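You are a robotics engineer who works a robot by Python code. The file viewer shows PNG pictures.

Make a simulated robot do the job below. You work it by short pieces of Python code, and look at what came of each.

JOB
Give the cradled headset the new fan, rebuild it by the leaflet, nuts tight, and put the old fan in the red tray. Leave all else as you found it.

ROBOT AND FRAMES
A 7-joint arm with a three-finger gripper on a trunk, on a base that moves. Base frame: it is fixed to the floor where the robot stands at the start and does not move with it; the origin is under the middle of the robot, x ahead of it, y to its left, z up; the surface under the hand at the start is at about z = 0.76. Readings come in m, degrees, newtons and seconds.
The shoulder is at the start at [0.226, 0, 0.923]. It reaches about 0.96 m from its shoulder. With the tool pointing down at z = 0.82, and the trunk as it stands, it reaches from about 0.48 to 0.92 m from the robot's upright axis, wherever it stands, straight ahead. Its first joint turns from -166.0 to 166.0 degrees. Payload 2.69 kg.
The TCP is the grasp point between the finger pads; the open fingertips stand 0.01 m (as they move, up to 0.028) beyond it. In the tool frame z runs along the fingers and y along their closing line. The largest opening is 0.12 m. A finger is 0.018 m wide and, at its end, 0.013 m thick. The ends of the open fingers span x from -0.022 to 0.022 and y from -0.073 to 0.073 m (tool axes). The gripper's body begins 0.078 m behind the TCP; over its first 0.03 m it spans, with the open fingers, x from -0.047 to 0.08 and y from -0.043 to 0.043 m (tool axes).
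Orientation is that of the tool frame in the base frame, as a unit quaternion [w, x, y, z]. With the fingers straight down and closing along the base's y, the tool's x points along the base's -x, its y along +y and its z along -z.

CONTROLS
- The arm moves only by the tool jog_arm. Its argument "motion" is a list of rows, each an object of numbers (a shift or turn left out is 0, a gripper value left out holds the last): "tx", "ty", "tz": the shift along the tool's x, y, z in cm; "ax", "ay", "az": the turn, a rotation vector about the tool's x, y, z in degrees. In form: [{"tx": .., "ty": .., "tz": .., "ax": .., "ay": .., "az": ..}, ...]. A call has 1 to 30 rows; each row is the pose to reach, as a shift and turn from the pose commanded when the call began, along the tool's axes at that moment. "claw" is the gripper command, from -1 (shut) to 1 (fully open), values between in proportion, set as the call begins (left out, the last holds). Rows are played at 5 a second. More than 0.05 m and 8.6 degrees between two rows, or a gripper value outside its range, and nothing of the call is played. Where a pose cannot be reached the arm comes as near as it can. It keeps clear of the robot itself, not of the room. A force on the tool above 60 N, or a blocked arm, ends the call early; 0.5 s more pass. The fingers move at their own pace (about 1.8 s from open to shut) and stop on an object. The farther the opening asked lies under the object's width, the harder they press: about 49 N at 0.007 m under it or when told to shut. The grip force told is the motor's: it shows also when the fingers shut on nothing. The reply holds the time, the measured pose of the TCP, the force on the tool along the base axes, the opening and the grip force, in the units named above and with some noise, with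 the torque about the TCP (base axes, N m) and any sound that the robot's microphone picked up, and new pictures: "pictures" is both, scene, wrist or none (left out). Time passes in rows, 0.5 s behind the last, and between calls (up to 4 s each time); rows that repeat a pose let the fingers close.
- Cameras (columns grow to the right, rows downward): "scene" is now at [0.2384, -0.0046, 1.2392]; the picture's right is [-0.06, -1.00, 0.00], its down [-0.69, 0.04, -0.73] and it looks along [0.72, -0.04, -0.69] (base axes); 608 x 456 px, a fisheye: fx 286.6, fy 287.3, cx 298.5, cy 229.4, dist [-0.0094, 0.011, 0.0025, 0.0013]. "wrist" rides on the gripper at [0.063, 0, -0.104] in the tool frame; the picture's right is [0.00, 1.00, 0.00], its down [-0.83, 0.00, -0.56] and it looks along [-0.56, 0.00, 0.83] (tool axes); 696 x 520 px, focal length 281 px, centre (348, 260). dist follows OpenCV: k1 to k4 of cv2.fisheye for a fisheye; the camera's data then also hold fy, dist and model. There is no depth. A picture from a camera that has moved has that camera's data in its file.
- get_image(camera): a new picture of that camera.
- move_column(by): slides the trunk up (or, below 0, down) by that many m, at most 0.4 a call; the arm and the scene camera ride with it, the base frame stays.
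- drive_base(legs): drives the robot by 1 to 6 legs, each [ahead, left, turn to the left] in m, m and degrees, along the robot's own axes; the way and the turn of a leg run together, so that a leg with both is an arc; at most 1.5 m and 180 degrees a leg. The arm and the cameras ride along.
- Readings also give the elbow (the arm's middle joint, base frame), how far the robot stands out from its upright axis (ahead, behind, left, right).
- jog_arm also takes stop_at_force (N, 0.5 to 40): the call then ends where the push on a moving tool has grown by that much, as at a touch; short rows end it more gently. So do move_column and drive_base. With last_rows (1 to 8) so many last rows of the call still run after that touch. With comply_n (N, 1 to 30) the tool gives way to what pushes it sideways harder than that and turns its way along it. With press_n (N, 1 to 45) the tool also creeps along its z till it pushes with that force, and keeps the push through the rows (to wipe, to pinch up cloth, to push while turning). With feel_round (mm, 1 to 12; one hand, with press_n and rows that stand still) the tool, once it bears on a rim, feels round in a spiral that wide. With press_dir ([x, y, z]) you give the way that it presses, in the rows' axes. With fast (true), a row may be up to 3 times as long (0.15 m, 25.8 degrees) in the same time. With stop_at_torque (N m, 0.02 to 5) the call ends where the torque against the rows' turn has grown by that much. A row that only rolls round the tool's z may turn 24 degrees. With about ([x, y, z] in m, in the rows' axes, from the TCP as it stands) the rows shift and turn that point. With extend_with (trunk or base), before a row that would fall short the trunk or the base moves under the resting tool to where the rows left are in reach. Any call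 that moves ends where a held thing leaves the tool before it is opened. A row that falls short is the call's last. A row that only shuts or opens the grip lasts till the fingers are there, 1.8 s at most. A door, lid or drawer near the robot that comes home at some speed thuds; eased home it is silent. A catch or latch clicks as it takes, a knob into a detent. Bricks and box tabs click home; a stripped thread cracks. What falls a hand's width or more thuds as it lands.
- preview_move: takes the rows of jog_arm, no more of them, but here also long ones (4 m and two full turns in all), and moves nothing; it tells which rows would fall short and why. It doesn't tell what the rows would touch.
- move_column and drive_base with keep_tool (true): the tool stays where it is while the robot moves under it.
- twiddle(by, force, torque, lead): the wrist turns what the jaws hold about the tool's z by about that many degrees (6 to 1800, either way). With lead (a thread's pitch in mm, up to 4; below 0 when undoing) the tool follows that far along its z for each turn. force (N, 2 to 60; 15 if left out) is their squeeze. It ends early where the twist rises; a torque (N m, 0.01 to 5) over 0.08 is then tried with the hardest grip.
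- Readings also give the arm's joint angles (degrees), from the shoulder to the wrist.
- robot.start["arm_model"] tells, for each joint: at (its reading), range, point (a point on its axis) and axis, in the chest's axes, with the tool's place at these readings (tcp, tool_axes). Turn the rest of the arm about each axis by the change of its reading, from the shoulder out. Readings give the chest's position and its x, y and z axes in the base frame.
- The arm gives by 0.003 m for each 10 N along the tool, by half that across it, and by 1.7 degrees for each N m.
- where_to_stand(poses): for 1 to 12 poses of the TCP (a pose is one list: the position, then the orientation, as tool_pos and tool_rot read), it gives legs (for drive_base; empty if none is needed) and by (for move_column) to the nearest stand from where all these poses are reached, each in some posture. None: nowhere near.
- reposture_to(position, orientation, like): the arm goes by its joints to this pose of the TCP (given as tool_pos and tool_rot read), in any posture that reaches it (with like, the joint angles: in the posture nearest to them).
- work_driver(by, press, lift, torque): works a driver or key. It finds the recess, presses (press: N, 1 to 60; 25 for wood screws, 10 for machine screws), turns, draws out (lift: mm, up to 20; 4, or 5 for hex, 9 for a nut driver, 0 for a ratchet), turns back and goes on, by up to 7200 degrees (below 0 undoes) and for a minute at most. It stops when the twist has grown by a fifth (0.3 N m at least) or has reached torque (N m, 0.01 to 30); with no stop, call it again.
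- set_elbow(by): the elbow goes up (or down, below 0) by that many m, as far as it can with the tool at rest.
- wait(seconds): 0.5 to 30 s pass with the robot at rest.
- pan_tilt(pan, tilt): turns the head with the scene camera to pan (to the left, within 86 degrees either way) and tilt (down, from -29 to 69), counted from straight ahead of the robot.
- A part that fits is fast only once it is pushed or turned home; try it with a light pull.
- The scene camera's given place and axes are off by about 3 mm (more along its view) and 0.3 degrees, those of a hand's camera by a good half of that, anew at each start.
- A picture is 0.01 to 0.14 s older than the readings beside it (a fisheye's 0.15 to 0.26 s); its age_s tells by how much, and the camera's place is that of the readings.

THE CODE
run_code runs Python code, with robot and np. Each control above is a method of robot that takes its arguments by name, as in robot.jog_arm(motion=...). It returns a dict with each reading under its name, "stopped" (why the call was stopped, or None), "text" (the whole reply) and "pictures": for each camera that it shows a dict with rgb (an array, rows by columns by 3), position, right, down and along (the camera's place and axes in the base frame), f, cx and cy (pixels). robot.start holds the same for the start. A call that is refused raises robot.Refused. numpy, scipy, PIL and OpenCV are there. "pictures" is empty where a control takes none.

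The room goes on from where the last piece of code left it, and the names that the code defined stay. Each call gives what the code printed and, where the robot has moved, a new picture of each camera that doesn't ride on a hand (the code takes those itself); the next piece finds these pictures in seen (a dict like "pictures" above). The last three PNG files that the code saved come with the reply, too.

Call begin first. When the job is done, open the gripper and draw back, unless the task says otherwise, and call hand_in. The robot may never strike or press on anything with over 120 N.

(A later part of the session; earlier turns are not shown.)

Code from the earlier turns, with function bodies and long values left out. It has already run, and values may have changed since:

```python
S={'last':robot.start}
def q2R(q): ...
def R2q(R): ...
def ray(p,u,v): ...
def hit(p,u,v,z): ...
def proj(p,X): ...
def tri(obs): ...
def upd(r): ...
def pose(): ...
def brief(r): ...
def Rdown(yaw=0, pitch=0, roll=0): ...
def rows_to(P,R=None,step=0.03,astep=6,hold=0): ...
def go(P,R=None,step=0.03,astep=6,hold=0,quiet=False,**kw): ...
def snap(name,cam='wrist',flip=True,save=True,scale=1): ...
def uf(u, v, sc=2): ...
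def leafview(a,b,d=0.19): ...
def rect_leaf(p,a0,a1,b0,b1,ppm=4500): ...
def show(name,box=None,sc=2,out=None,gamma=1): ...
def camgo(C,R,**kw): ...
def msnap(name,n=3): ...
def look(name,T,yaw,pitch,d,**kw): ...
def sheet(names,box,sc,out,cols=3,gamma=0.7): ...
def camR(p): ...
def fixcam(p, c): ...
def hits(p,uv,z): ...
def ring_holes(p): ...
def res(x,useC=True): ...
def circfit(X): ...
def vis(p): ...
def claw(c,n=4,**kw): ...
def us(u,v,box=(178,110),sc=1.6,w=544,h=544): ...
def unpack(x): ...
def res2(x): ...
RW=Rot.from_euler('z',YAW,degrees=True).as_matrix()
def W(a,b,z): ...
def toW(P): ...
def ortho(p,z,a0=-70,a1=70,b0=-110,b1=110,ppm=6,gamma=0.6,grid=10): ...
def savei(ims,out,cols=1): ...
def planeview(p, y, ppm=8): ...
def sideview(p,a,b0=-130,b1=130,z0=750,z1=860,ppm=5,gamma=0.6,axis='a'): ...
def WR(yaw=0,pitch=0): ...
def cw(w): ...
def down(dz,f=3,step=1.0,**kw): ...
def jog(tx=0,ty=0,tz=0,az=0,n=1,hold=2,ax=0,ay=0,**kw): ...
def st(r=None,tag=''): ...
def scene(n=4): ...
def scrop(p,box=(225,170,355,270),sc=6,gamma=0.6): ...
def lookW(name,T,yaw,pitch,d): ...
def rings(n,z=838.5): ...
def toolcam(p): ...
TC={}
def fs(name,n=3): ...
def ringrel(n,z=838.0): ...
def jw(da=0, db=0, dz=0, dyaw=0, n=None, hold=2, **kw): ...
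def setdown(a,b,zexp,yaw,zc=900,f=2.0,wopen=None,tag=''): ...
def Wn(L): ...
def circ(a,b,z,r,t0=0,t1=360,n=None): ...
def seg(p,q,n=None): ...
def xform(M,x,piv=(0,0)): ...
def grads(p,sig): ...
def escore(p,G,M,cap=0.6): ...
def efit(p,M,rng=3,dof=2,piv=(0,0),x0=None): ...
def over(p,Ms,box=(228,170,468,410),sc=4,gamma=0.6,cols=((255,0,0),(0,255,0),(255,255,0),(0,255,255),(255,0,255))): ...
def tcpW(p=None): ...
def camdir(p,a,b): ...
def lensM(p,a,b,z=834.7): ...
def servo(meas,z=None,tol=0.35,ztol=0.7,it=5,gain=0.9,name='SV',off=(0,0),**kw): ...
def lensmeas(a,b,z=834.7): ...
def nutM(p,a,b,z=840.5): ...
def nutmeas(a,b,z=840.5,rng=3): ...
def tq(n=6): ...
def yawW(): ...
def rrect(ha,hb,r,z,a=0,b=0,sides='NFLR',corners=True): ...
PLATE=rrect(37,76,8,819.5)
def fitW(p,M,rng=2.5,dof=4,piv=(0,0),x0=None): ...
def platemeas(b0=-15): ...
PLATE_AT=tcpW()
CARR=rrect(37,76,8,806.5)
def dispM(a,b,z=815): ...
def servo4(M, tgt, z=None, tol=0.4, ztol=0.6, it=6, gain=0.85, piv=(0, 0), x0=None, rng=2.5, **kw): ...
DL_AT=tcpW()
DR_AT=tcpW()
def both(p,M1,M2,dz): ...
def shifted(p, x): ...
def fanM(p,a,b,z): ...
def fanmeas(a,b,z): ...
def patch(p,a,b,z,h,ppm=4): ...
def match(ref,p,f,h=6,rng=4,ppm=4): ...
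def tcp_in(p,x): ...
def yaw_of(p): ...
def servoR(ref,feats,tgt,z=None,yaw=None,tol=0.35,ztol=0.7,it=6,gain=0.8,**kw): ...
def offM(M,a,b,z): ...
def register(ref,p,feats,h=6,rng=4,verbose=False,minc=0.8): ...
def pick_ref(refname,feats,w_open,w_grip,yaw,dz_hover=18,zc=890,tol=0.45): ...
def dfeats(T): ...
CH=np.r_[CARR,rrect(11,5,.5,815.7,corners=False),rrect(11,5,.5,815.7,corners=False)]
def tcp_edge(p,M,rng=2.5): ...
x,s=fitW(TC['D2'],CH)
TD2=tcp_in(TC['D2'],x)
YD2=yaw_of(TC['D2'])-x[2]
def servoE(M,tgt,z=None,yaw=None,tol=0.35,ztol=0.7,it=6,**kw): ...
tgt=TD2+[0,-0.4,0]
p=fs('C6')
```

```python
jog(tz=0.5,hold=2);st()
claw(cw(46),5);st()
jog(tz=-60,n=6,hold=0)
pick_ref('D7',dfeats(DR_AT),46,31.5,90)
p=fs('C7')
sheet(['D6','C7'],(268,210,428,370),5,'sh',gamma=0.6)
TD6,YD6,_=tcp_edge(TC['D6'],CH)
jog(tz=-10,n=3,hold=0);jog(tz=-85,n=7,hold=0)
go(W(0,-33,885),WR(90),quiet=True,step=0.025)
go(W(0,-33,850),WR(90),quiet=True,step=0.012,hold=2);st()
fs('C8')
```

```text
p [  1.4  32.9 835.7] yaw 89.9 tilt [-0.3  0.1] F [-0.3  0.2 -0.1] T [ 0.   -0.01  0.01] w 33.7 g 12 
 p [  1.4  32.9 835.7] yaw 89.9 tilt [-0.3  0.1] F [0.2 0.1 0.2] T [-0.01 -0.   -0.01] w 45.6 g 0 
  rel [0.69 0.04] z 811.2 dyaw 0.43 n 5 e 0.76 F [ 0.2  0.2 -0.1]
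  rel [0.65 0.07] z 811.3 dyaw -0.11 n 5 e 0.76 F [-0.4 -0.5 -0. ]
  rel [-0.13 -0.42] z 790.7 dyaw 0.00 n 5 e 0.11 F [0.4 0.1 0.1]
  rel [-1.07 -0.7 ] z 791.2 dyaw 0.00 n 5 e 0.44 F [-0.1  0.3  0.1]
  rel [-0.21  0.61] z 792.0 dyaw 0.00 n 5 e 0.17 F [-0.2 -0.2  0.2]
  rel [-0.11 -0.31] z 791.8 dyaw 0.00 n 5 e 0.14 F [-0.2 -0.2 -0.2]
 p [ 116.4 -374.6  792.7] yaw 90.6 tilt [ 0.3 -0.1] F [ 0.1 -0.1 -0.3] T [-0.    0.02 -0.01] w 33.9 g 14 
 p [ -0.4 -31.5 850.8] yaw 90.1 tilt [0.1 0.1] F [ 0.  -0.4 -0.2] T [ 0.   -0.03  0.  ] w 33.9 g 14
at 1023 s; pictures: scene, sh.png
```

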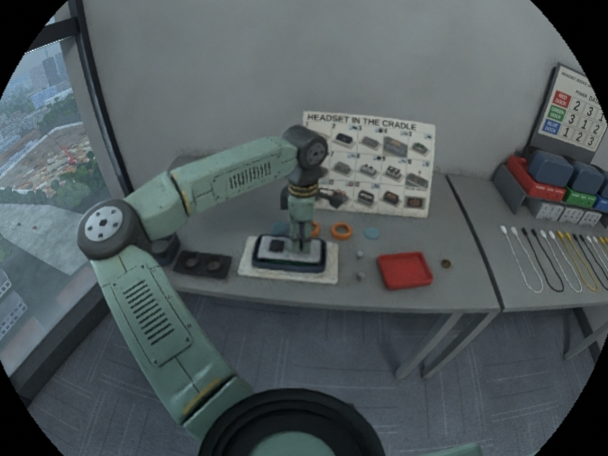

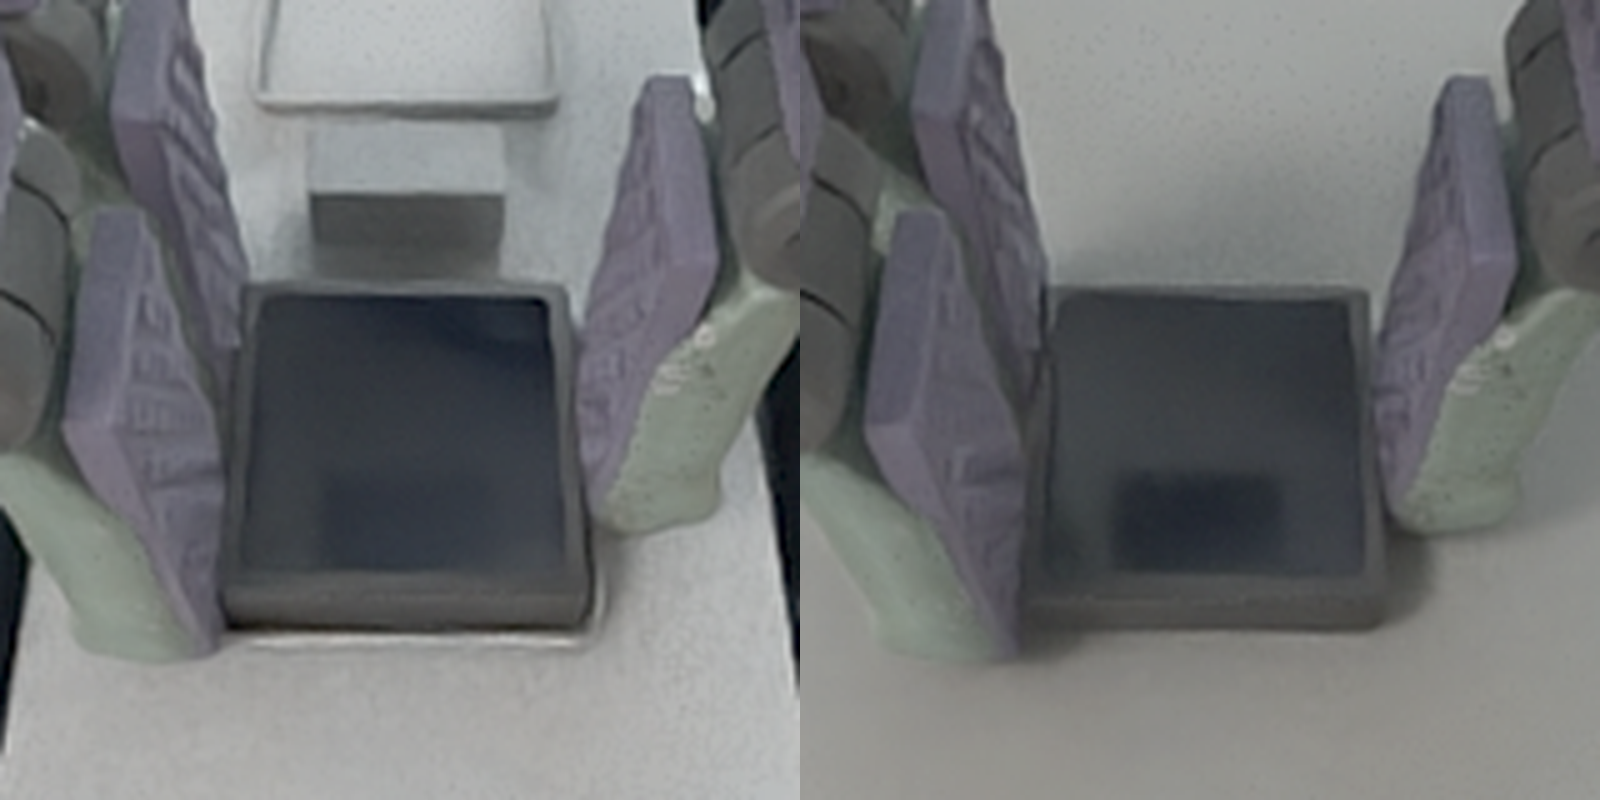

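```python
tgt=TD6+[0.3,0.35,0]
p=servoE(CH,tgt,None,YD6,it=2)
p=servoE(CH,tgt,TD6[2]+5,YD6,it=5,ztol=1.2,tol=0.45,stop_at_force=3)
r=down(9,1.8,0.4);st()
p=fs('C9');print(tcp_edge(p,CH),TD6)
sheet(['D6','C9'],(268,210,428,370),5,'sh',gamma=0.6)
```

```text
rel [ 1.11 -1.55] z 850.2 dyaw -0.21 s 2.33 F [-0.2  0.2 -0.3]
  rel [-0.68 -0.25] z 850.2 dyaw -0.04 s 2.30 F [-0.1 -0.2 -0.5]
  rel [-0.73 -0.27] z 850.1 dyaw 0.02 s 2.30 F [ 0.1  0.2 -0.4]
  rel [-0.02  0.29] z 841.2 dyaw 0.01 s 2.65 F [ 0.1 -0.2 -0.2]
 p [  0.8 -33.1 835.8] yaw 90.0 tilt [-0.   0.2] F [-0.4  2.5 -0.2] T [-0.03 -0.    0.01] w 33.9 g 14 stopped in row 13: the force on the tool changed by as much as was asked; the commanded pose now lies on the row's line, as far along as the tool got
(array([  0.4183, -32.8398, 836.2895]), np.float64(90.21591942747831), np.float64(2.5565346602507977)) [ -0.0062 -32.7486 835.8179]
at 1030 s; pictures: scene, sh.png
```

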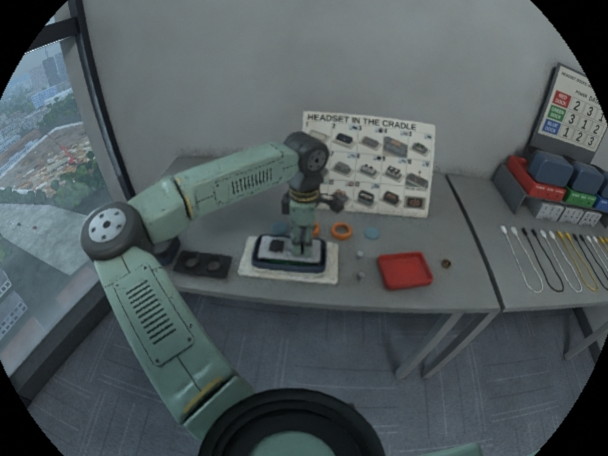

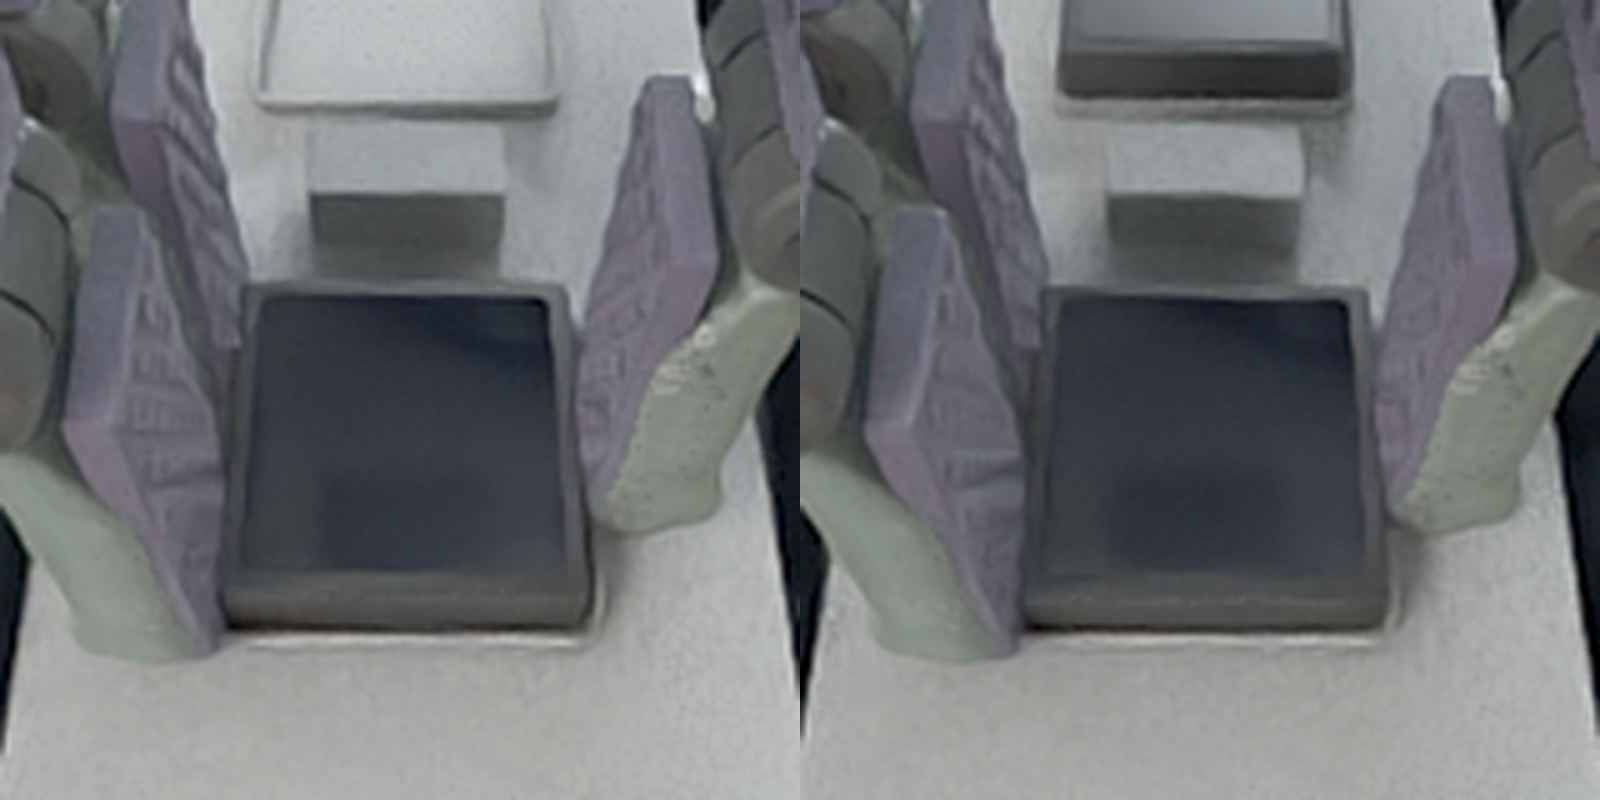

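```python
jw(0,0.6,0);st()
r=down(3,1.8,0.3);st()
p=fs('C10');print(tcp_edge(p,CH),TD6)
claw(cw(46),5);st()
jog(tz=-60,n=6,hold=0)
claw(1,2)
lookW('V5',W(0,0,810),90,0,0.17)
go(W(-30,0,890),WR(45),quiet=True)
lookW('V6',W(0,0,810),0,0,0.17)
go(W(-75,0,842),WR(0,28),quiet=True,hold=1);fs('V7')
sheet(['V4','V7'],(218,190,478,320),6,'sh',cols=1,gamma=0.6)
sheet(['V1','V5'],(248,160,448,400),4,'sh2',cols=2,gamma=0.6)
```

```text
p [  2.4 -33.2 836.6] yaw 90.1 tilt [-0.1  0.1] F [-0.5 -0.2  0.2] T [0.02 0.07 0.02] w 33.9 g 14 
 p [  2.3 -33.2 836.4] yaw 90.0 tilt [-0.1  0.1] F [ 0.6 -0.  -0.4] T [-0.02 -0.02 -0.02] w 33.9 g 14 stopped in row 5: the force on the tool changed by as much as was asked; the commanded pose now lies on the row's line, as far along as the tool got
(array([  0.5343, -32.4938, 836.3406]), np.float64(89.50815543232628), np.float64(2.6090072074205213)) [ -0.0062 -32.7486 835.8179]
 p [  2.4 -33.2 836.4] yaw 90.0 tilt [-0.1  0.1] F [-0.  0. -0.] T [ 0.    0.   -0.01] w 45.7 g 0
at 1045 s; pictures: scene, sh.png, sh2.png
```

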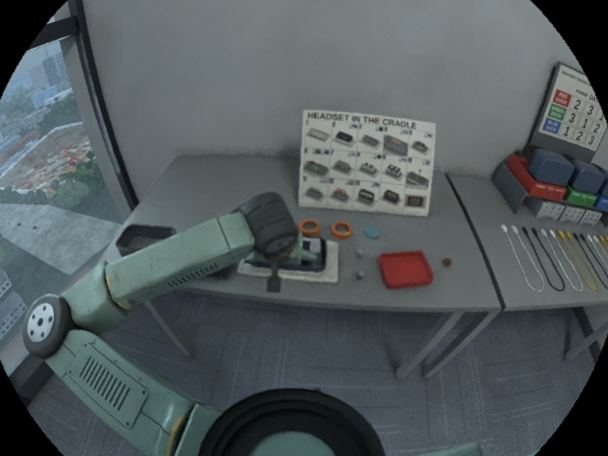

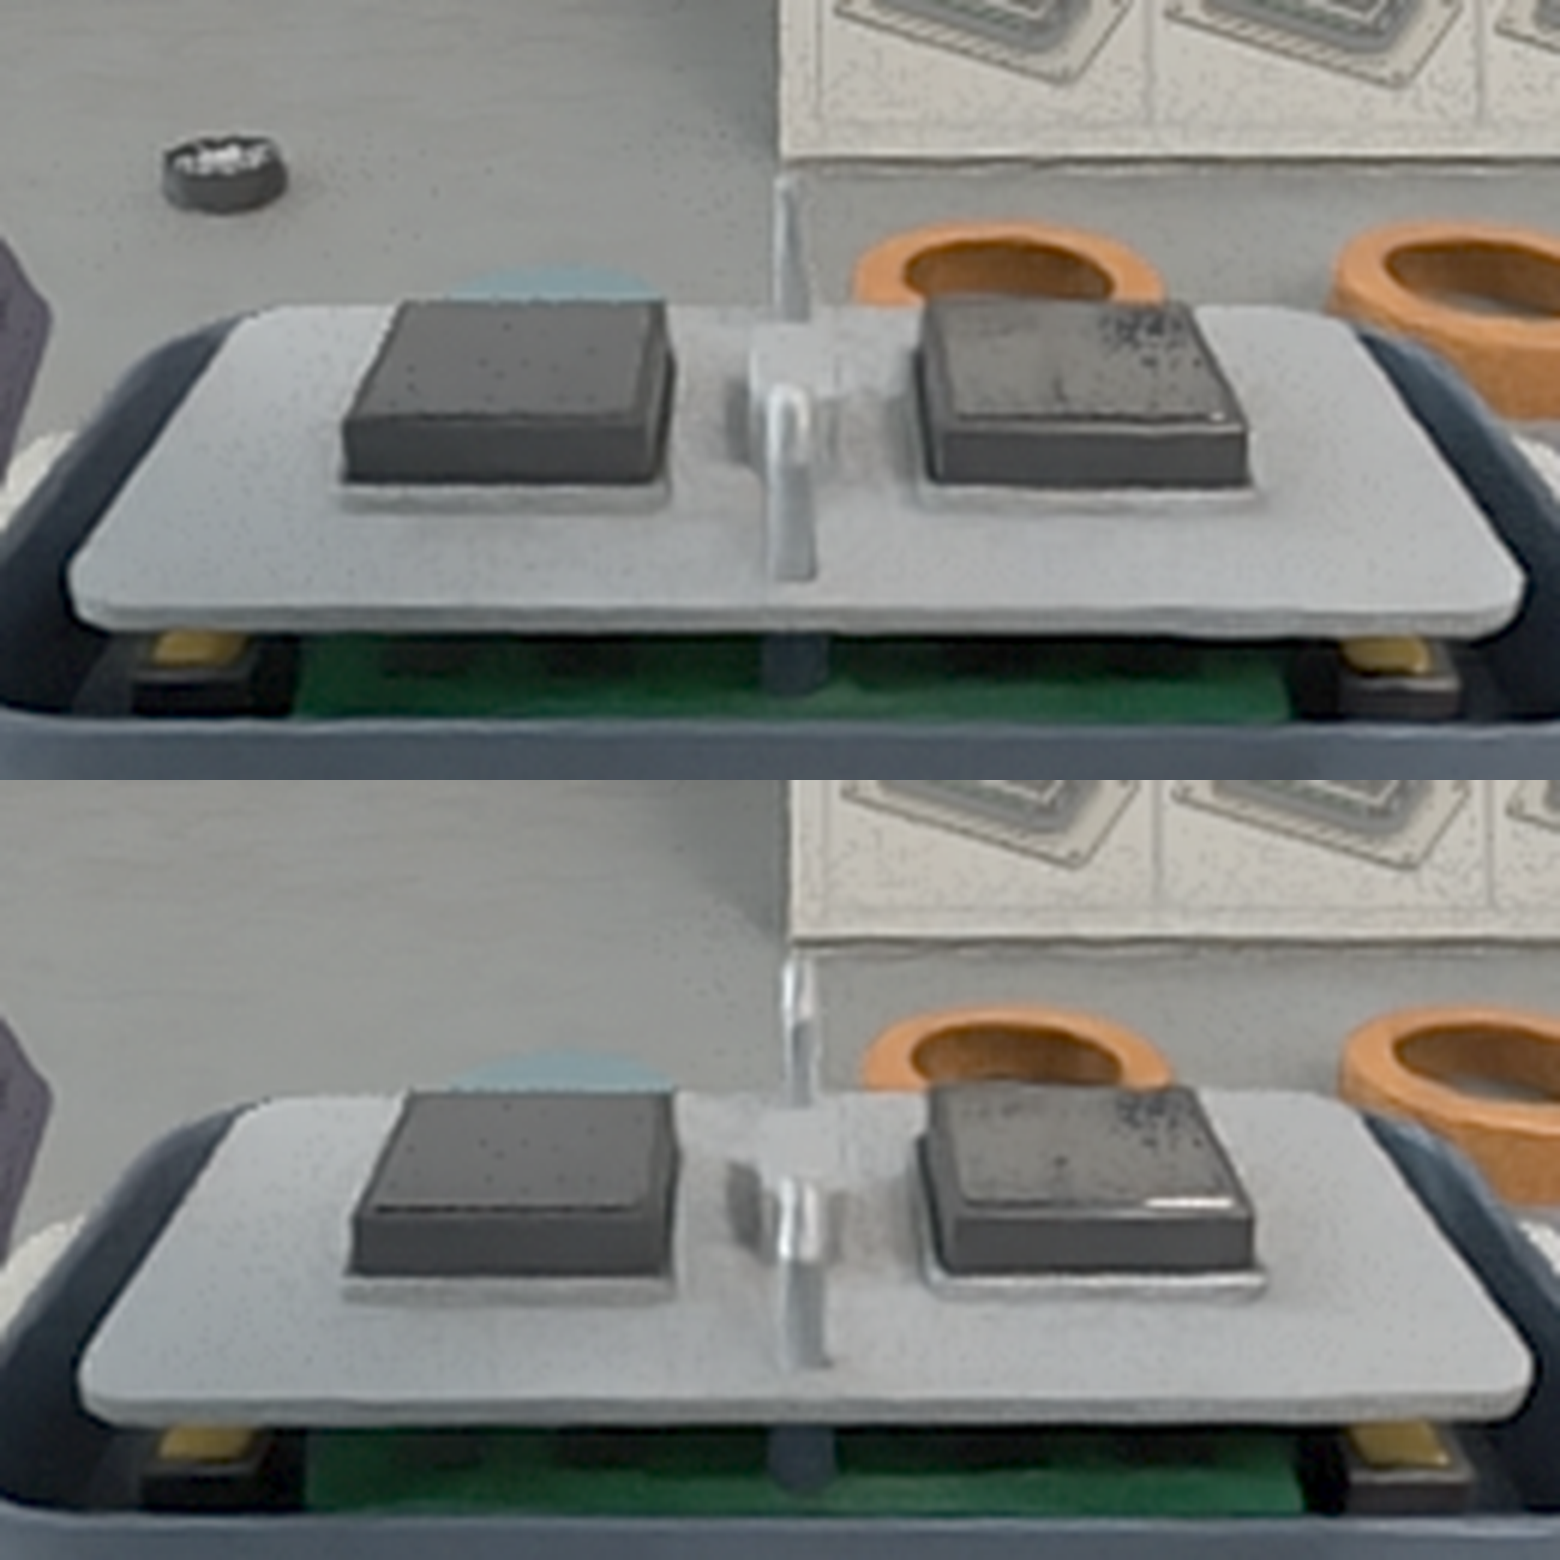

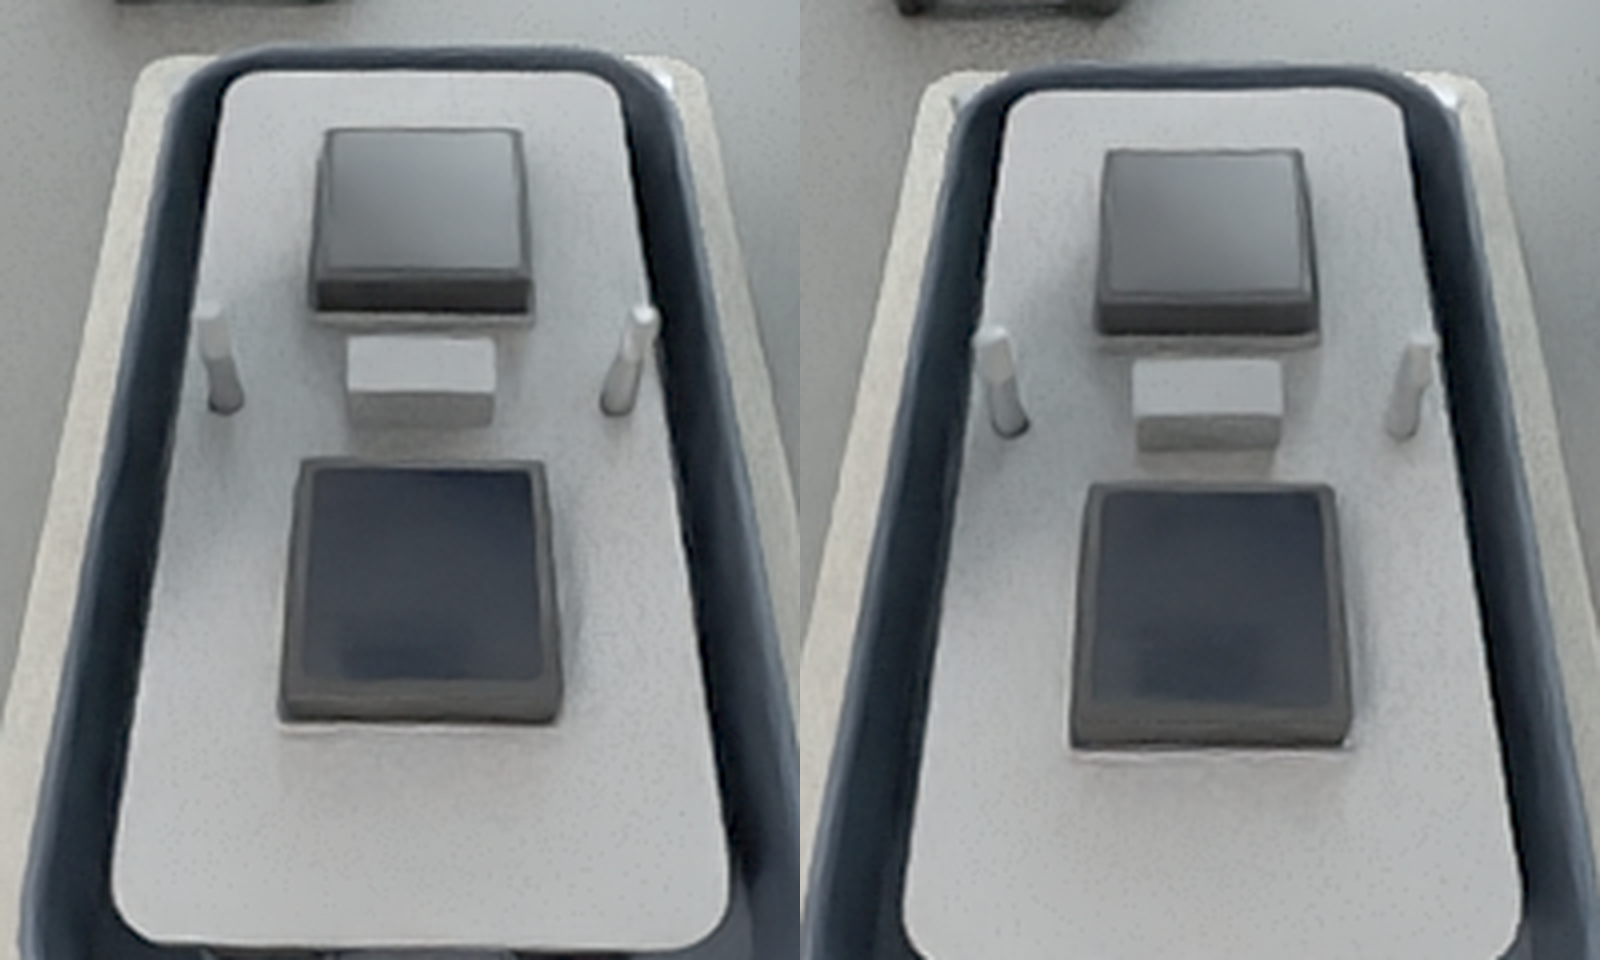

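```python
go(W(-60,30,900),WR(40,10),quiet=True)
pa_,pb_,pz_=PLATE_AT[0],PLATE_AT[1]+15,PLATE_AT[2]-834.3
FP=[(pa_+a,pb_+b,z+pz_) for a,b,z in [(30,0,819.5),(-30,0,819.5),(34,73,819.5),(-34,73,819.5),(34,-73,819.5),(-34,-73,819.5)]]
pick_ref('U5',FP,90,70,90,dz_hover=22)
p=fs('C11')
def inhand(p,M,x0):
    x,s=efit(p,M,rng=3,dof=4,x0=x0,piv=(0,0));return x,s
# plate in the tool frame: before and now
def plate_rel(p,a,b,dz):
    M=offM(PLATE,a,b,dz);x,s=efit(p,M,rng=3,dof=4,piv=(a,b))
    c=np.array([a+x[0],b+x[1],819.5+dz+x[3]]);R=RW.T@p['tR'];return R.T@(c-tcpW(p)),x[2]-yaw_of(p)+90,s
print(plate_rel(TC['U2'],0,0,0));print(plate_rel(p,pa_,pb_,pz_))
sheet(['U2','C11'],(178,140,518,510),2.6,'sh',gamma=0.6)
```

```text
rel [ 1.91 -2.96] z 812.6 dyaw -0.08 n 4 e 0.18 F [-0.4  0.1  0.3]
  rel [ 0.65 -1.07] z 812.7 dyaw -0.04 n 5 e 0.14 F [0.1 0.1 0.1]
  rel [-0.33 -1.2 ] z 791.5 dyaw 0.00 n 6 e 0.39 F [ 0.   0.4 -0.3]
  rel [-0.4   0.14] z 790.0 dyaw 0.00 n 6 e 0.16 F [-0.1 -0.   0. ]
 p [-51.5 209.1 789.8] yaw 89.9 tilt [0.1 0.5] F [-0.2  0.1  0.1] T [-0.04 -0.02 -0.01] w 73.9 g 23 
(array([-14.6749,   0.0255,  14.9196]), np.float64(-0.14857122677133816), np.float64(2.205837630026834))
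(array([-14.7291,   0.0518,  15.3496]), np.float64(0.0013623540795038025), np.float64(1.8648352033217241))
at 1058 s; pictures: scene, sh.png
```

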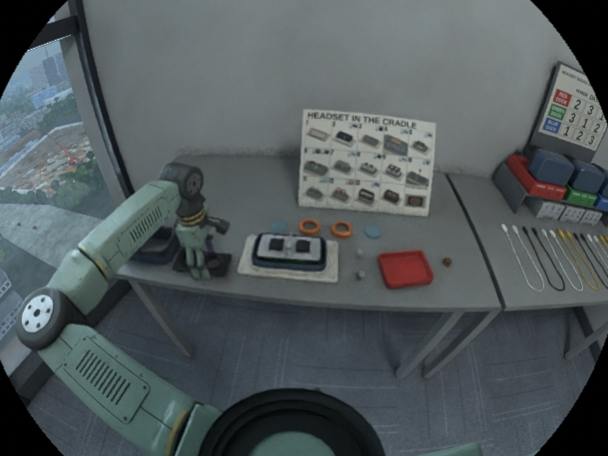

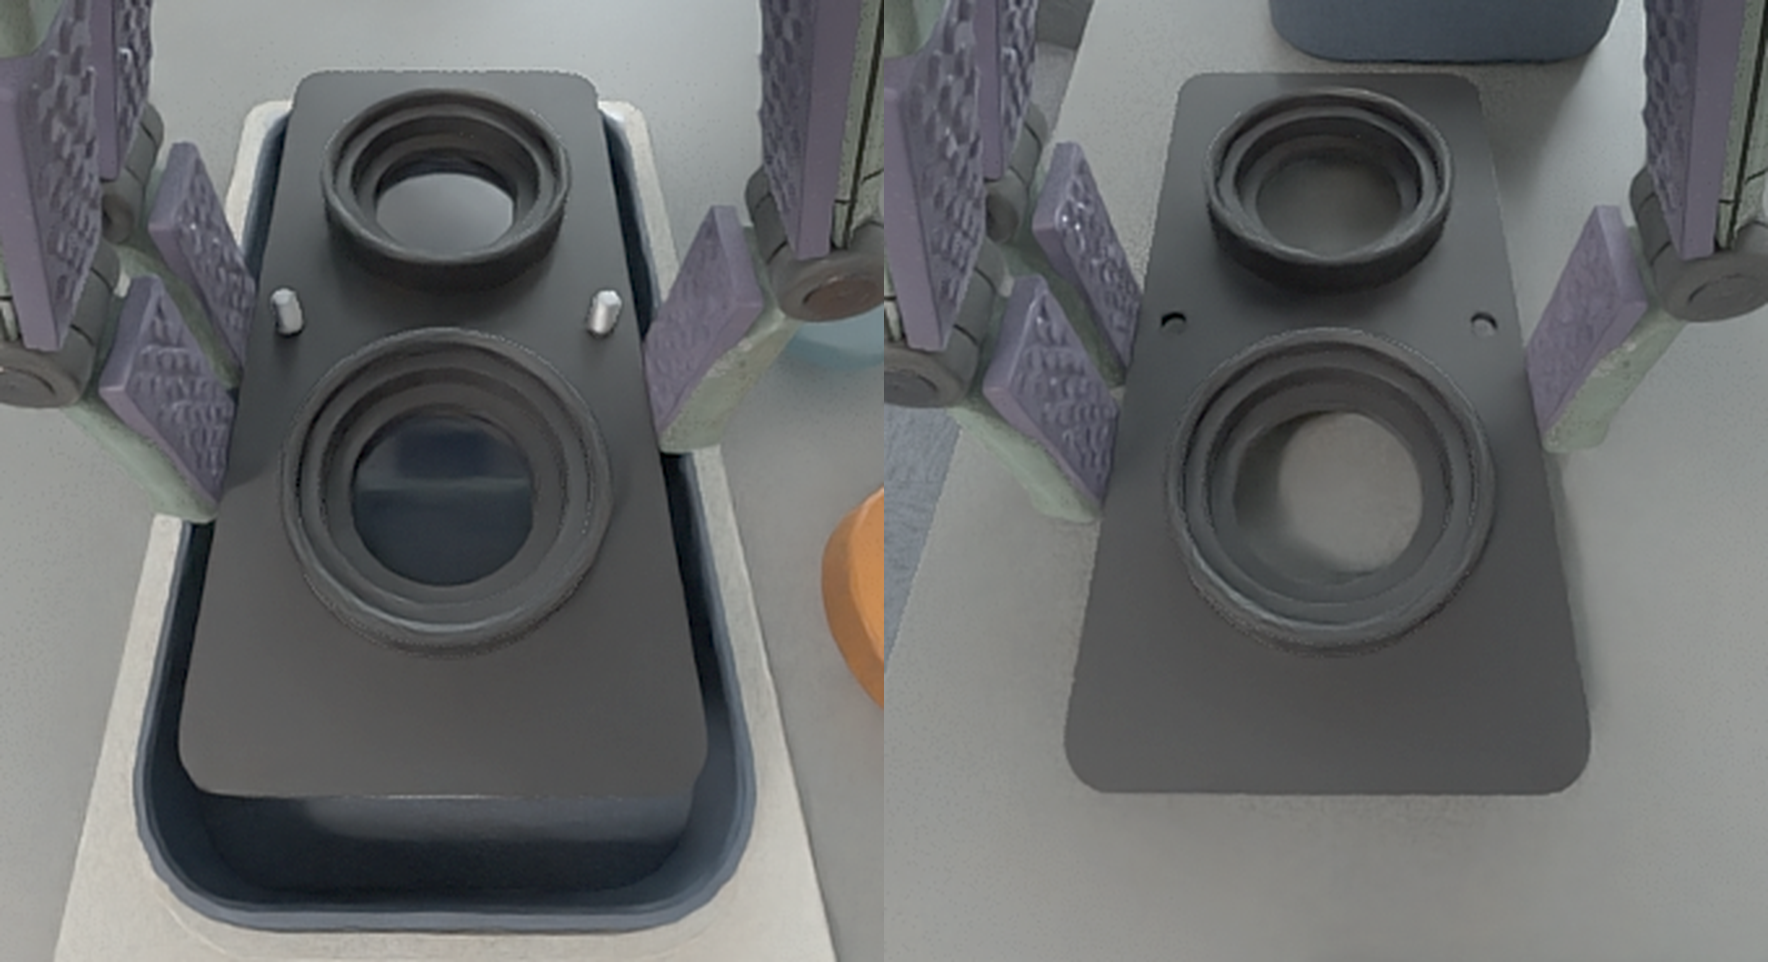

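```python
R31=TC['U31'];T31=tcpW(R31);Y31=yaw_of(R31)
FU=[(42,-84,799,6),(-42,-84,799,6),(46,-78,799,5),(-46,-78,799,5),(35,-88,799,5),(-35,-88,799,5),(62,118,771,4),(-62,118,771,4),(92,-25,778,7)]
for n in ('U2','U30','U32','U33'):
    x,k,e=register(R31,TC[n],FU,verbose=(n=='U33'));print(n,tcp_in(TC[n],x),yaw_of(TC[n])-x[2],k,e)
print(T31,Y31)
jog(tz=-12,n=4,hold=0);jog(tz=-85,n=7,hold=0)
go(W(0,-15,885),WR(90),quiet=True,step=0.02)
go(W(0,-15,856),WR(90),quiet=True,step=0.01,hold=2);st()
p=servoR(R31,FU,T31,849.5,yaw=Y31,it=5,tol=0.45,ztol=1.2,stop_at_force=3)
savei([over(TC['U33'],[],box=(178,140,518,510),sc=2.6),over(p,[],box=(178,140,518,510),sc=2.6)],'o',2)
```

```text
U2 [ -0.3075 -14.832  833.366 ] 90.03836470075468 9 0.4557071078431382
U30 [ -0.3581 -14.8423 835.6247] 90.00676215327938 9 0.2695607944811752
U32 [ -0.2076 -15.0545 842.1074] 90.04699003682876 9 0.3371266062788776
      [ 42 -84 799   6] [1.2  0.28 1.  ]
      [-42 -84 799   6] [0.7  0.18 1.  ]
      [ 46 -78 799   5] [ 1.04 -0.07  1.  ]
      [-46 -78 799   5] [0.68 0.18 1.  ]
      [ 35 -88 799   5] [0.76 0.01 1.  ]
      [-35 -88 799   5] [0.62 0.3  1.  ]
      [ 62 118 771   4] [1.55 1.25 0.91]
      [-62 118 771   4] [0.75 1.18 0.94]
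      [ 92 -25 778   7] [1.49 0.24 0.97]
U33 [ -0.1724 -13.9806 845.1989] 89.96608452495234 9 0.28569510537355985
[ -0.2165 -15.0046 839.3   ] 90.03259567711181
 p [  1.2 -14.6 857.5] yaw 89.9 tilt [ 0.1 -0.4] F [ 0.1  0.  -0.8] T [0.01 0.01 0.01] w 73.9 g 23 
  rel [-0.23 -1.15] z 856.4 dyaw 0.20 n 8 e 0.89 F [-0.2  0.5 -0.2]
  rel [-0.31 -0.05] z 850.1 dyaw -0.28 n 9 e 0.83 F [ 0.2 -0.1 -0.5]
  rel [-0.3  -0.01] z 849.5 dyaw 0.25 n 9 e 0.87 F [ 0.   0.1 -0.6]
  rel [0.31 0.01] z 850.1 dyaw -0.26 n 9 e 1.07 F [ 0.1  0.6 -0. ]
  rel [0.23 0.12] z 849.7 dyaw 0.11 n 9 e 1.21 F [-0.7 -0.1 -0.6]
at 1071 s; pictures: scene, o.png
```

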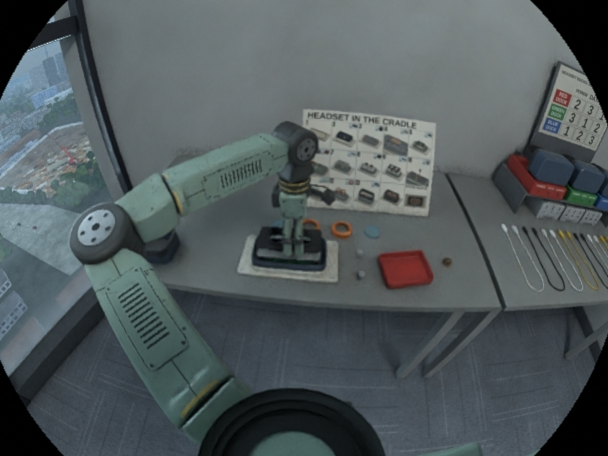

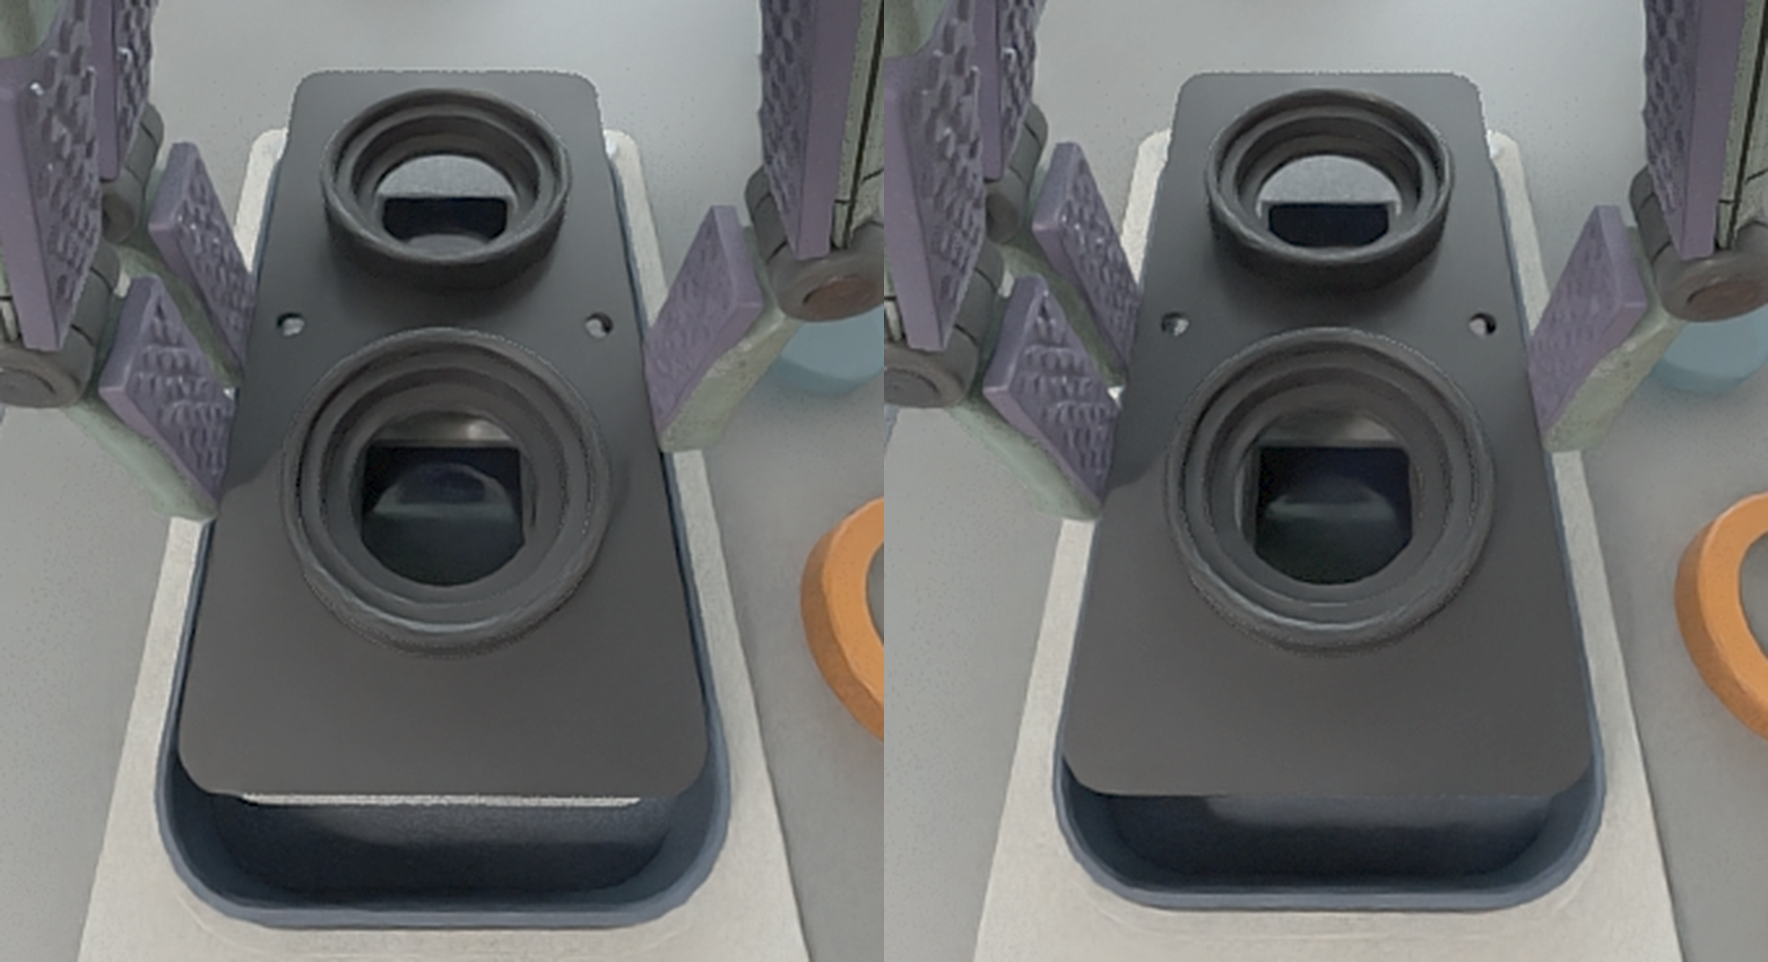

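```python
r=down(19,2.5,0.65);st()
p=fs('C12');x,k,e=register(R31,p,FU);print(tcp_in(p,x),k,e,' orig 833.4')
savei([over(TC['U2'],[],box=(178,140,518,510),sc=2.6),over(p,[],box=(178,140,518,510),sc=2.6)],'o',2)
```

```text
p [ -0.9 -15.4 846.1] yaw 90.0 tilt [ 0.1 -0.2] F [ 0.4 -0.2 -0.6] T [-0.   -0.04  0.  ] w 73.9 g 23 stopped in row 11: the force on the tool changed by as much as was asked; the commanded pose now lies on the row's line, as far along as the tool got
[ -0.2891 -16.0873 845.2011] 9 0.9902724299279971  orig 833.4
at 1074 s; pictures: scene, o.png
```

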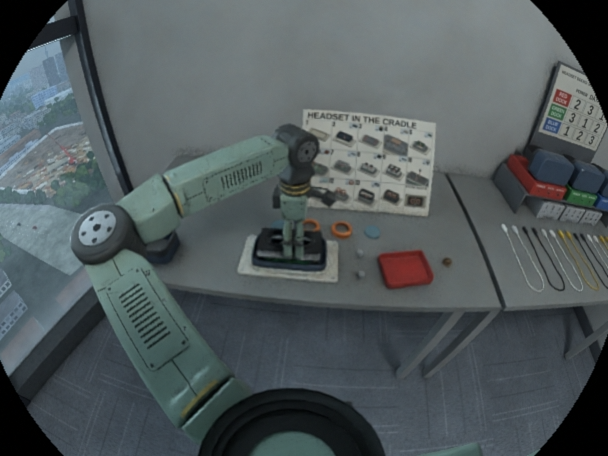

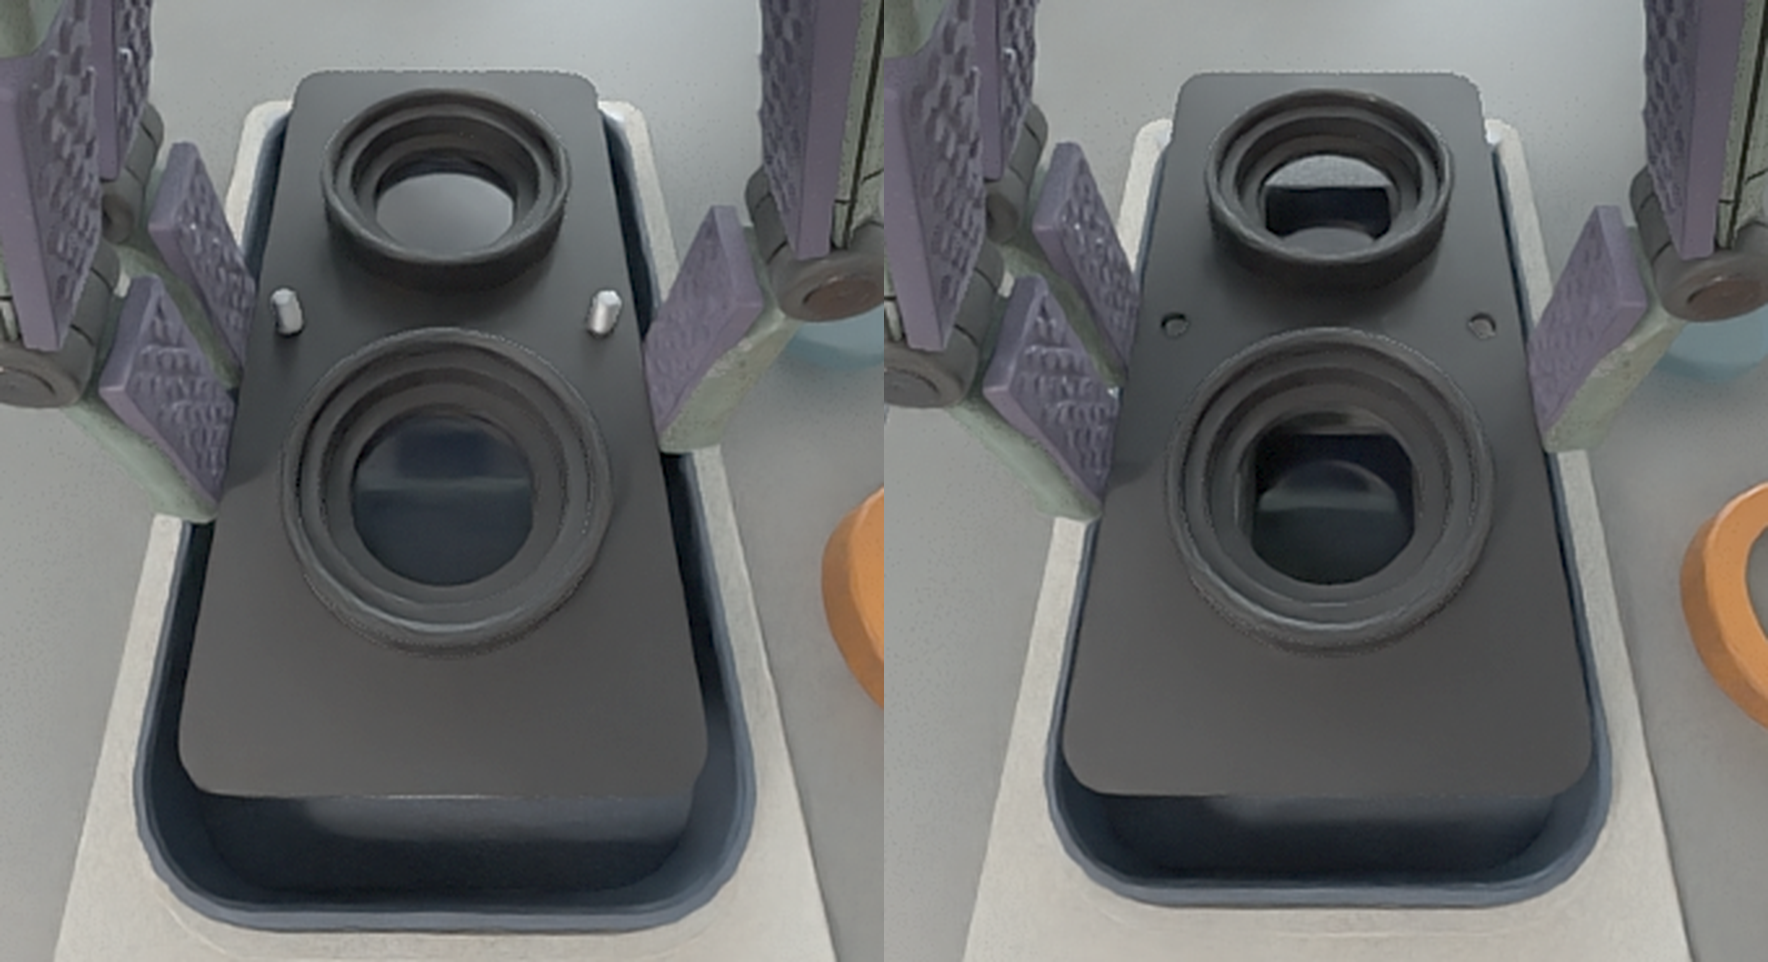

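```python
x,k,e=register(R31,TC['C12'],FU,verbose=True)
FR=FU[:6]+[(15,47,815,5),(-15,47,815,5)][:0]
for n in ('U32','U33','C12'):
    x,k,e=register(R31,TC[n],FR);print(n,tcp_in(TC[n],x),x,k,e)
sheet(['U32','U33','C12'],(268,245,428,285),10,'sh',cols=1,gamma=0.5)
```

```text
[ 42 -84 799   6] [0.01 0.97 1.  ]
      [-42 -84 799   6] [-0.94  0.81  1.  ]
      [ 46 -78 799   5] [-0.2   0.45  0.99]
      [-46 -78 799   5] [-0.5  -0.76  0.97]
      [ 35 -88 799   5] [-0.3   0.77  1.  ]
      [-35 -88 799   5] [-0.4   0.54  1.  ]
      [ 62 118 771   4] [-0.13  1.58  0.85]
      [-62 118 771   4] [-1.32  2.28  0.97]
      [ 92 -25 778   7] [-0.53  0.8   0.97]
U32 [ -0.1377 -15.0364 842.1226] [-0.1546 -0.0832 -0.0252  0.5774] 6 0.3365662440999851
U33 [ -0.181  -13.9566 845.4083] [ 1.016   0.1335 -0.124   0.5917] 6 0.3216652220238159
C12 [ -0.2107 -16.1306 845.0692] [-0.6983  0.7166  0.1798  1.0308] 6 1.1570908319011852
at 1074 s; pictures: sh.png
```

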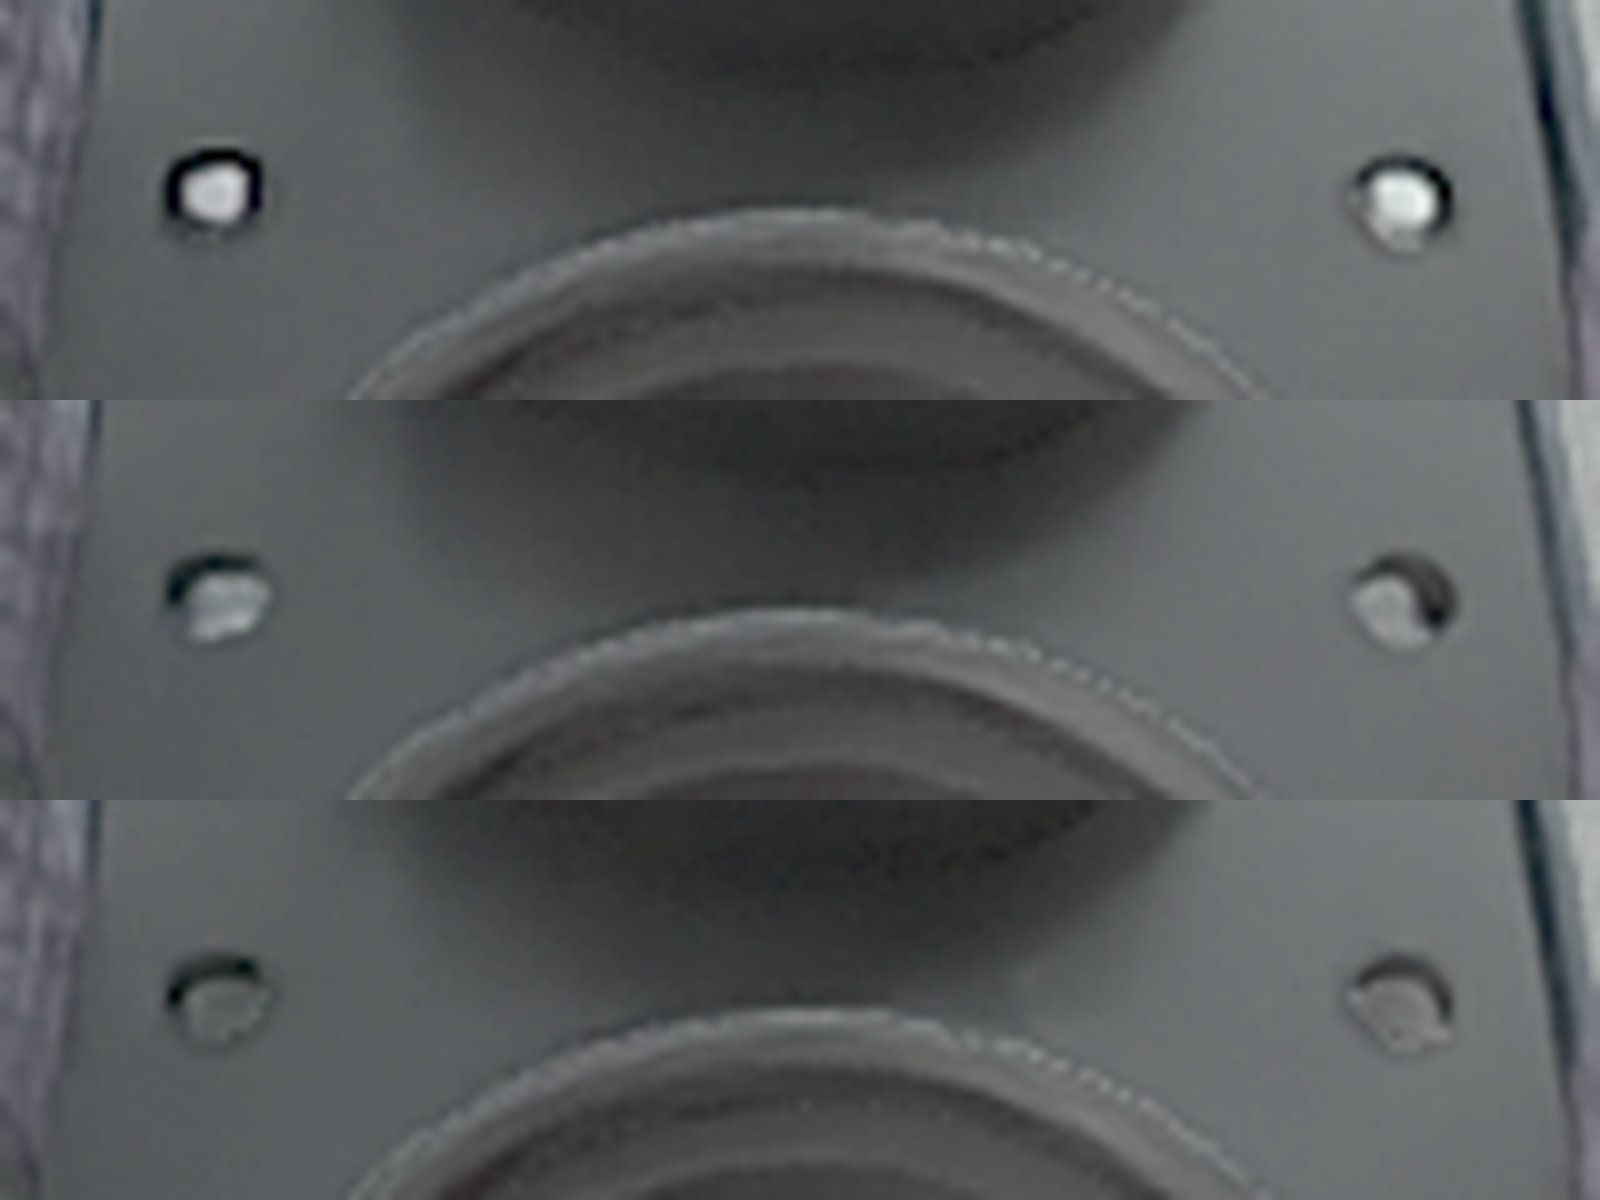

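```python
FU2=[f for f in FU if f[:2] not in ((46,-78),(-46,-78))]
jw(0,1.2,0.3);st()
p=fs('C13');x,k,e=register(R31,p,FU2);print(tcp_in(p,x),k,e)
r=down(15,3,0.5);st()
p=fs('C14');x,k,e=register(R31,p,FU2);print(tcp_in(p,x),k,e,' orig 833.4')
savei([over(TC['U2'],[],box=(178,140,518,510),sc=2.6),over(p,[],box=(178,140,518,510),sc=2.6)],'o',2)
```

```text
p [  0.9 -13.3 845.8] yaw 89.9 tilt [ 0.1 -0.2] F [-0.2 -0.3 -0.2] T [-0.01 -0.    0.01] w 73.9 g 24 
[ -0.3877 -14.2199 844.8099] 7 0.39624982993090313
 p [  0.3 -15.1 835.6] yaw 89.9 tilt [ 0.1 -0.1] F [-0.5 -0.3  0.6] T [ 0.15 -0.01 -0.05] w 73.9 g 23 stopped in row 26: the force on the tool changed by as much as was asked; the commanded pose now lies on the row's line, as far along as the tool got
[ -0.308  -14.1555 834.4776] 7 0.30678921529313113  orig 833.4
at 1082 s; pictures: scene, o.png
```

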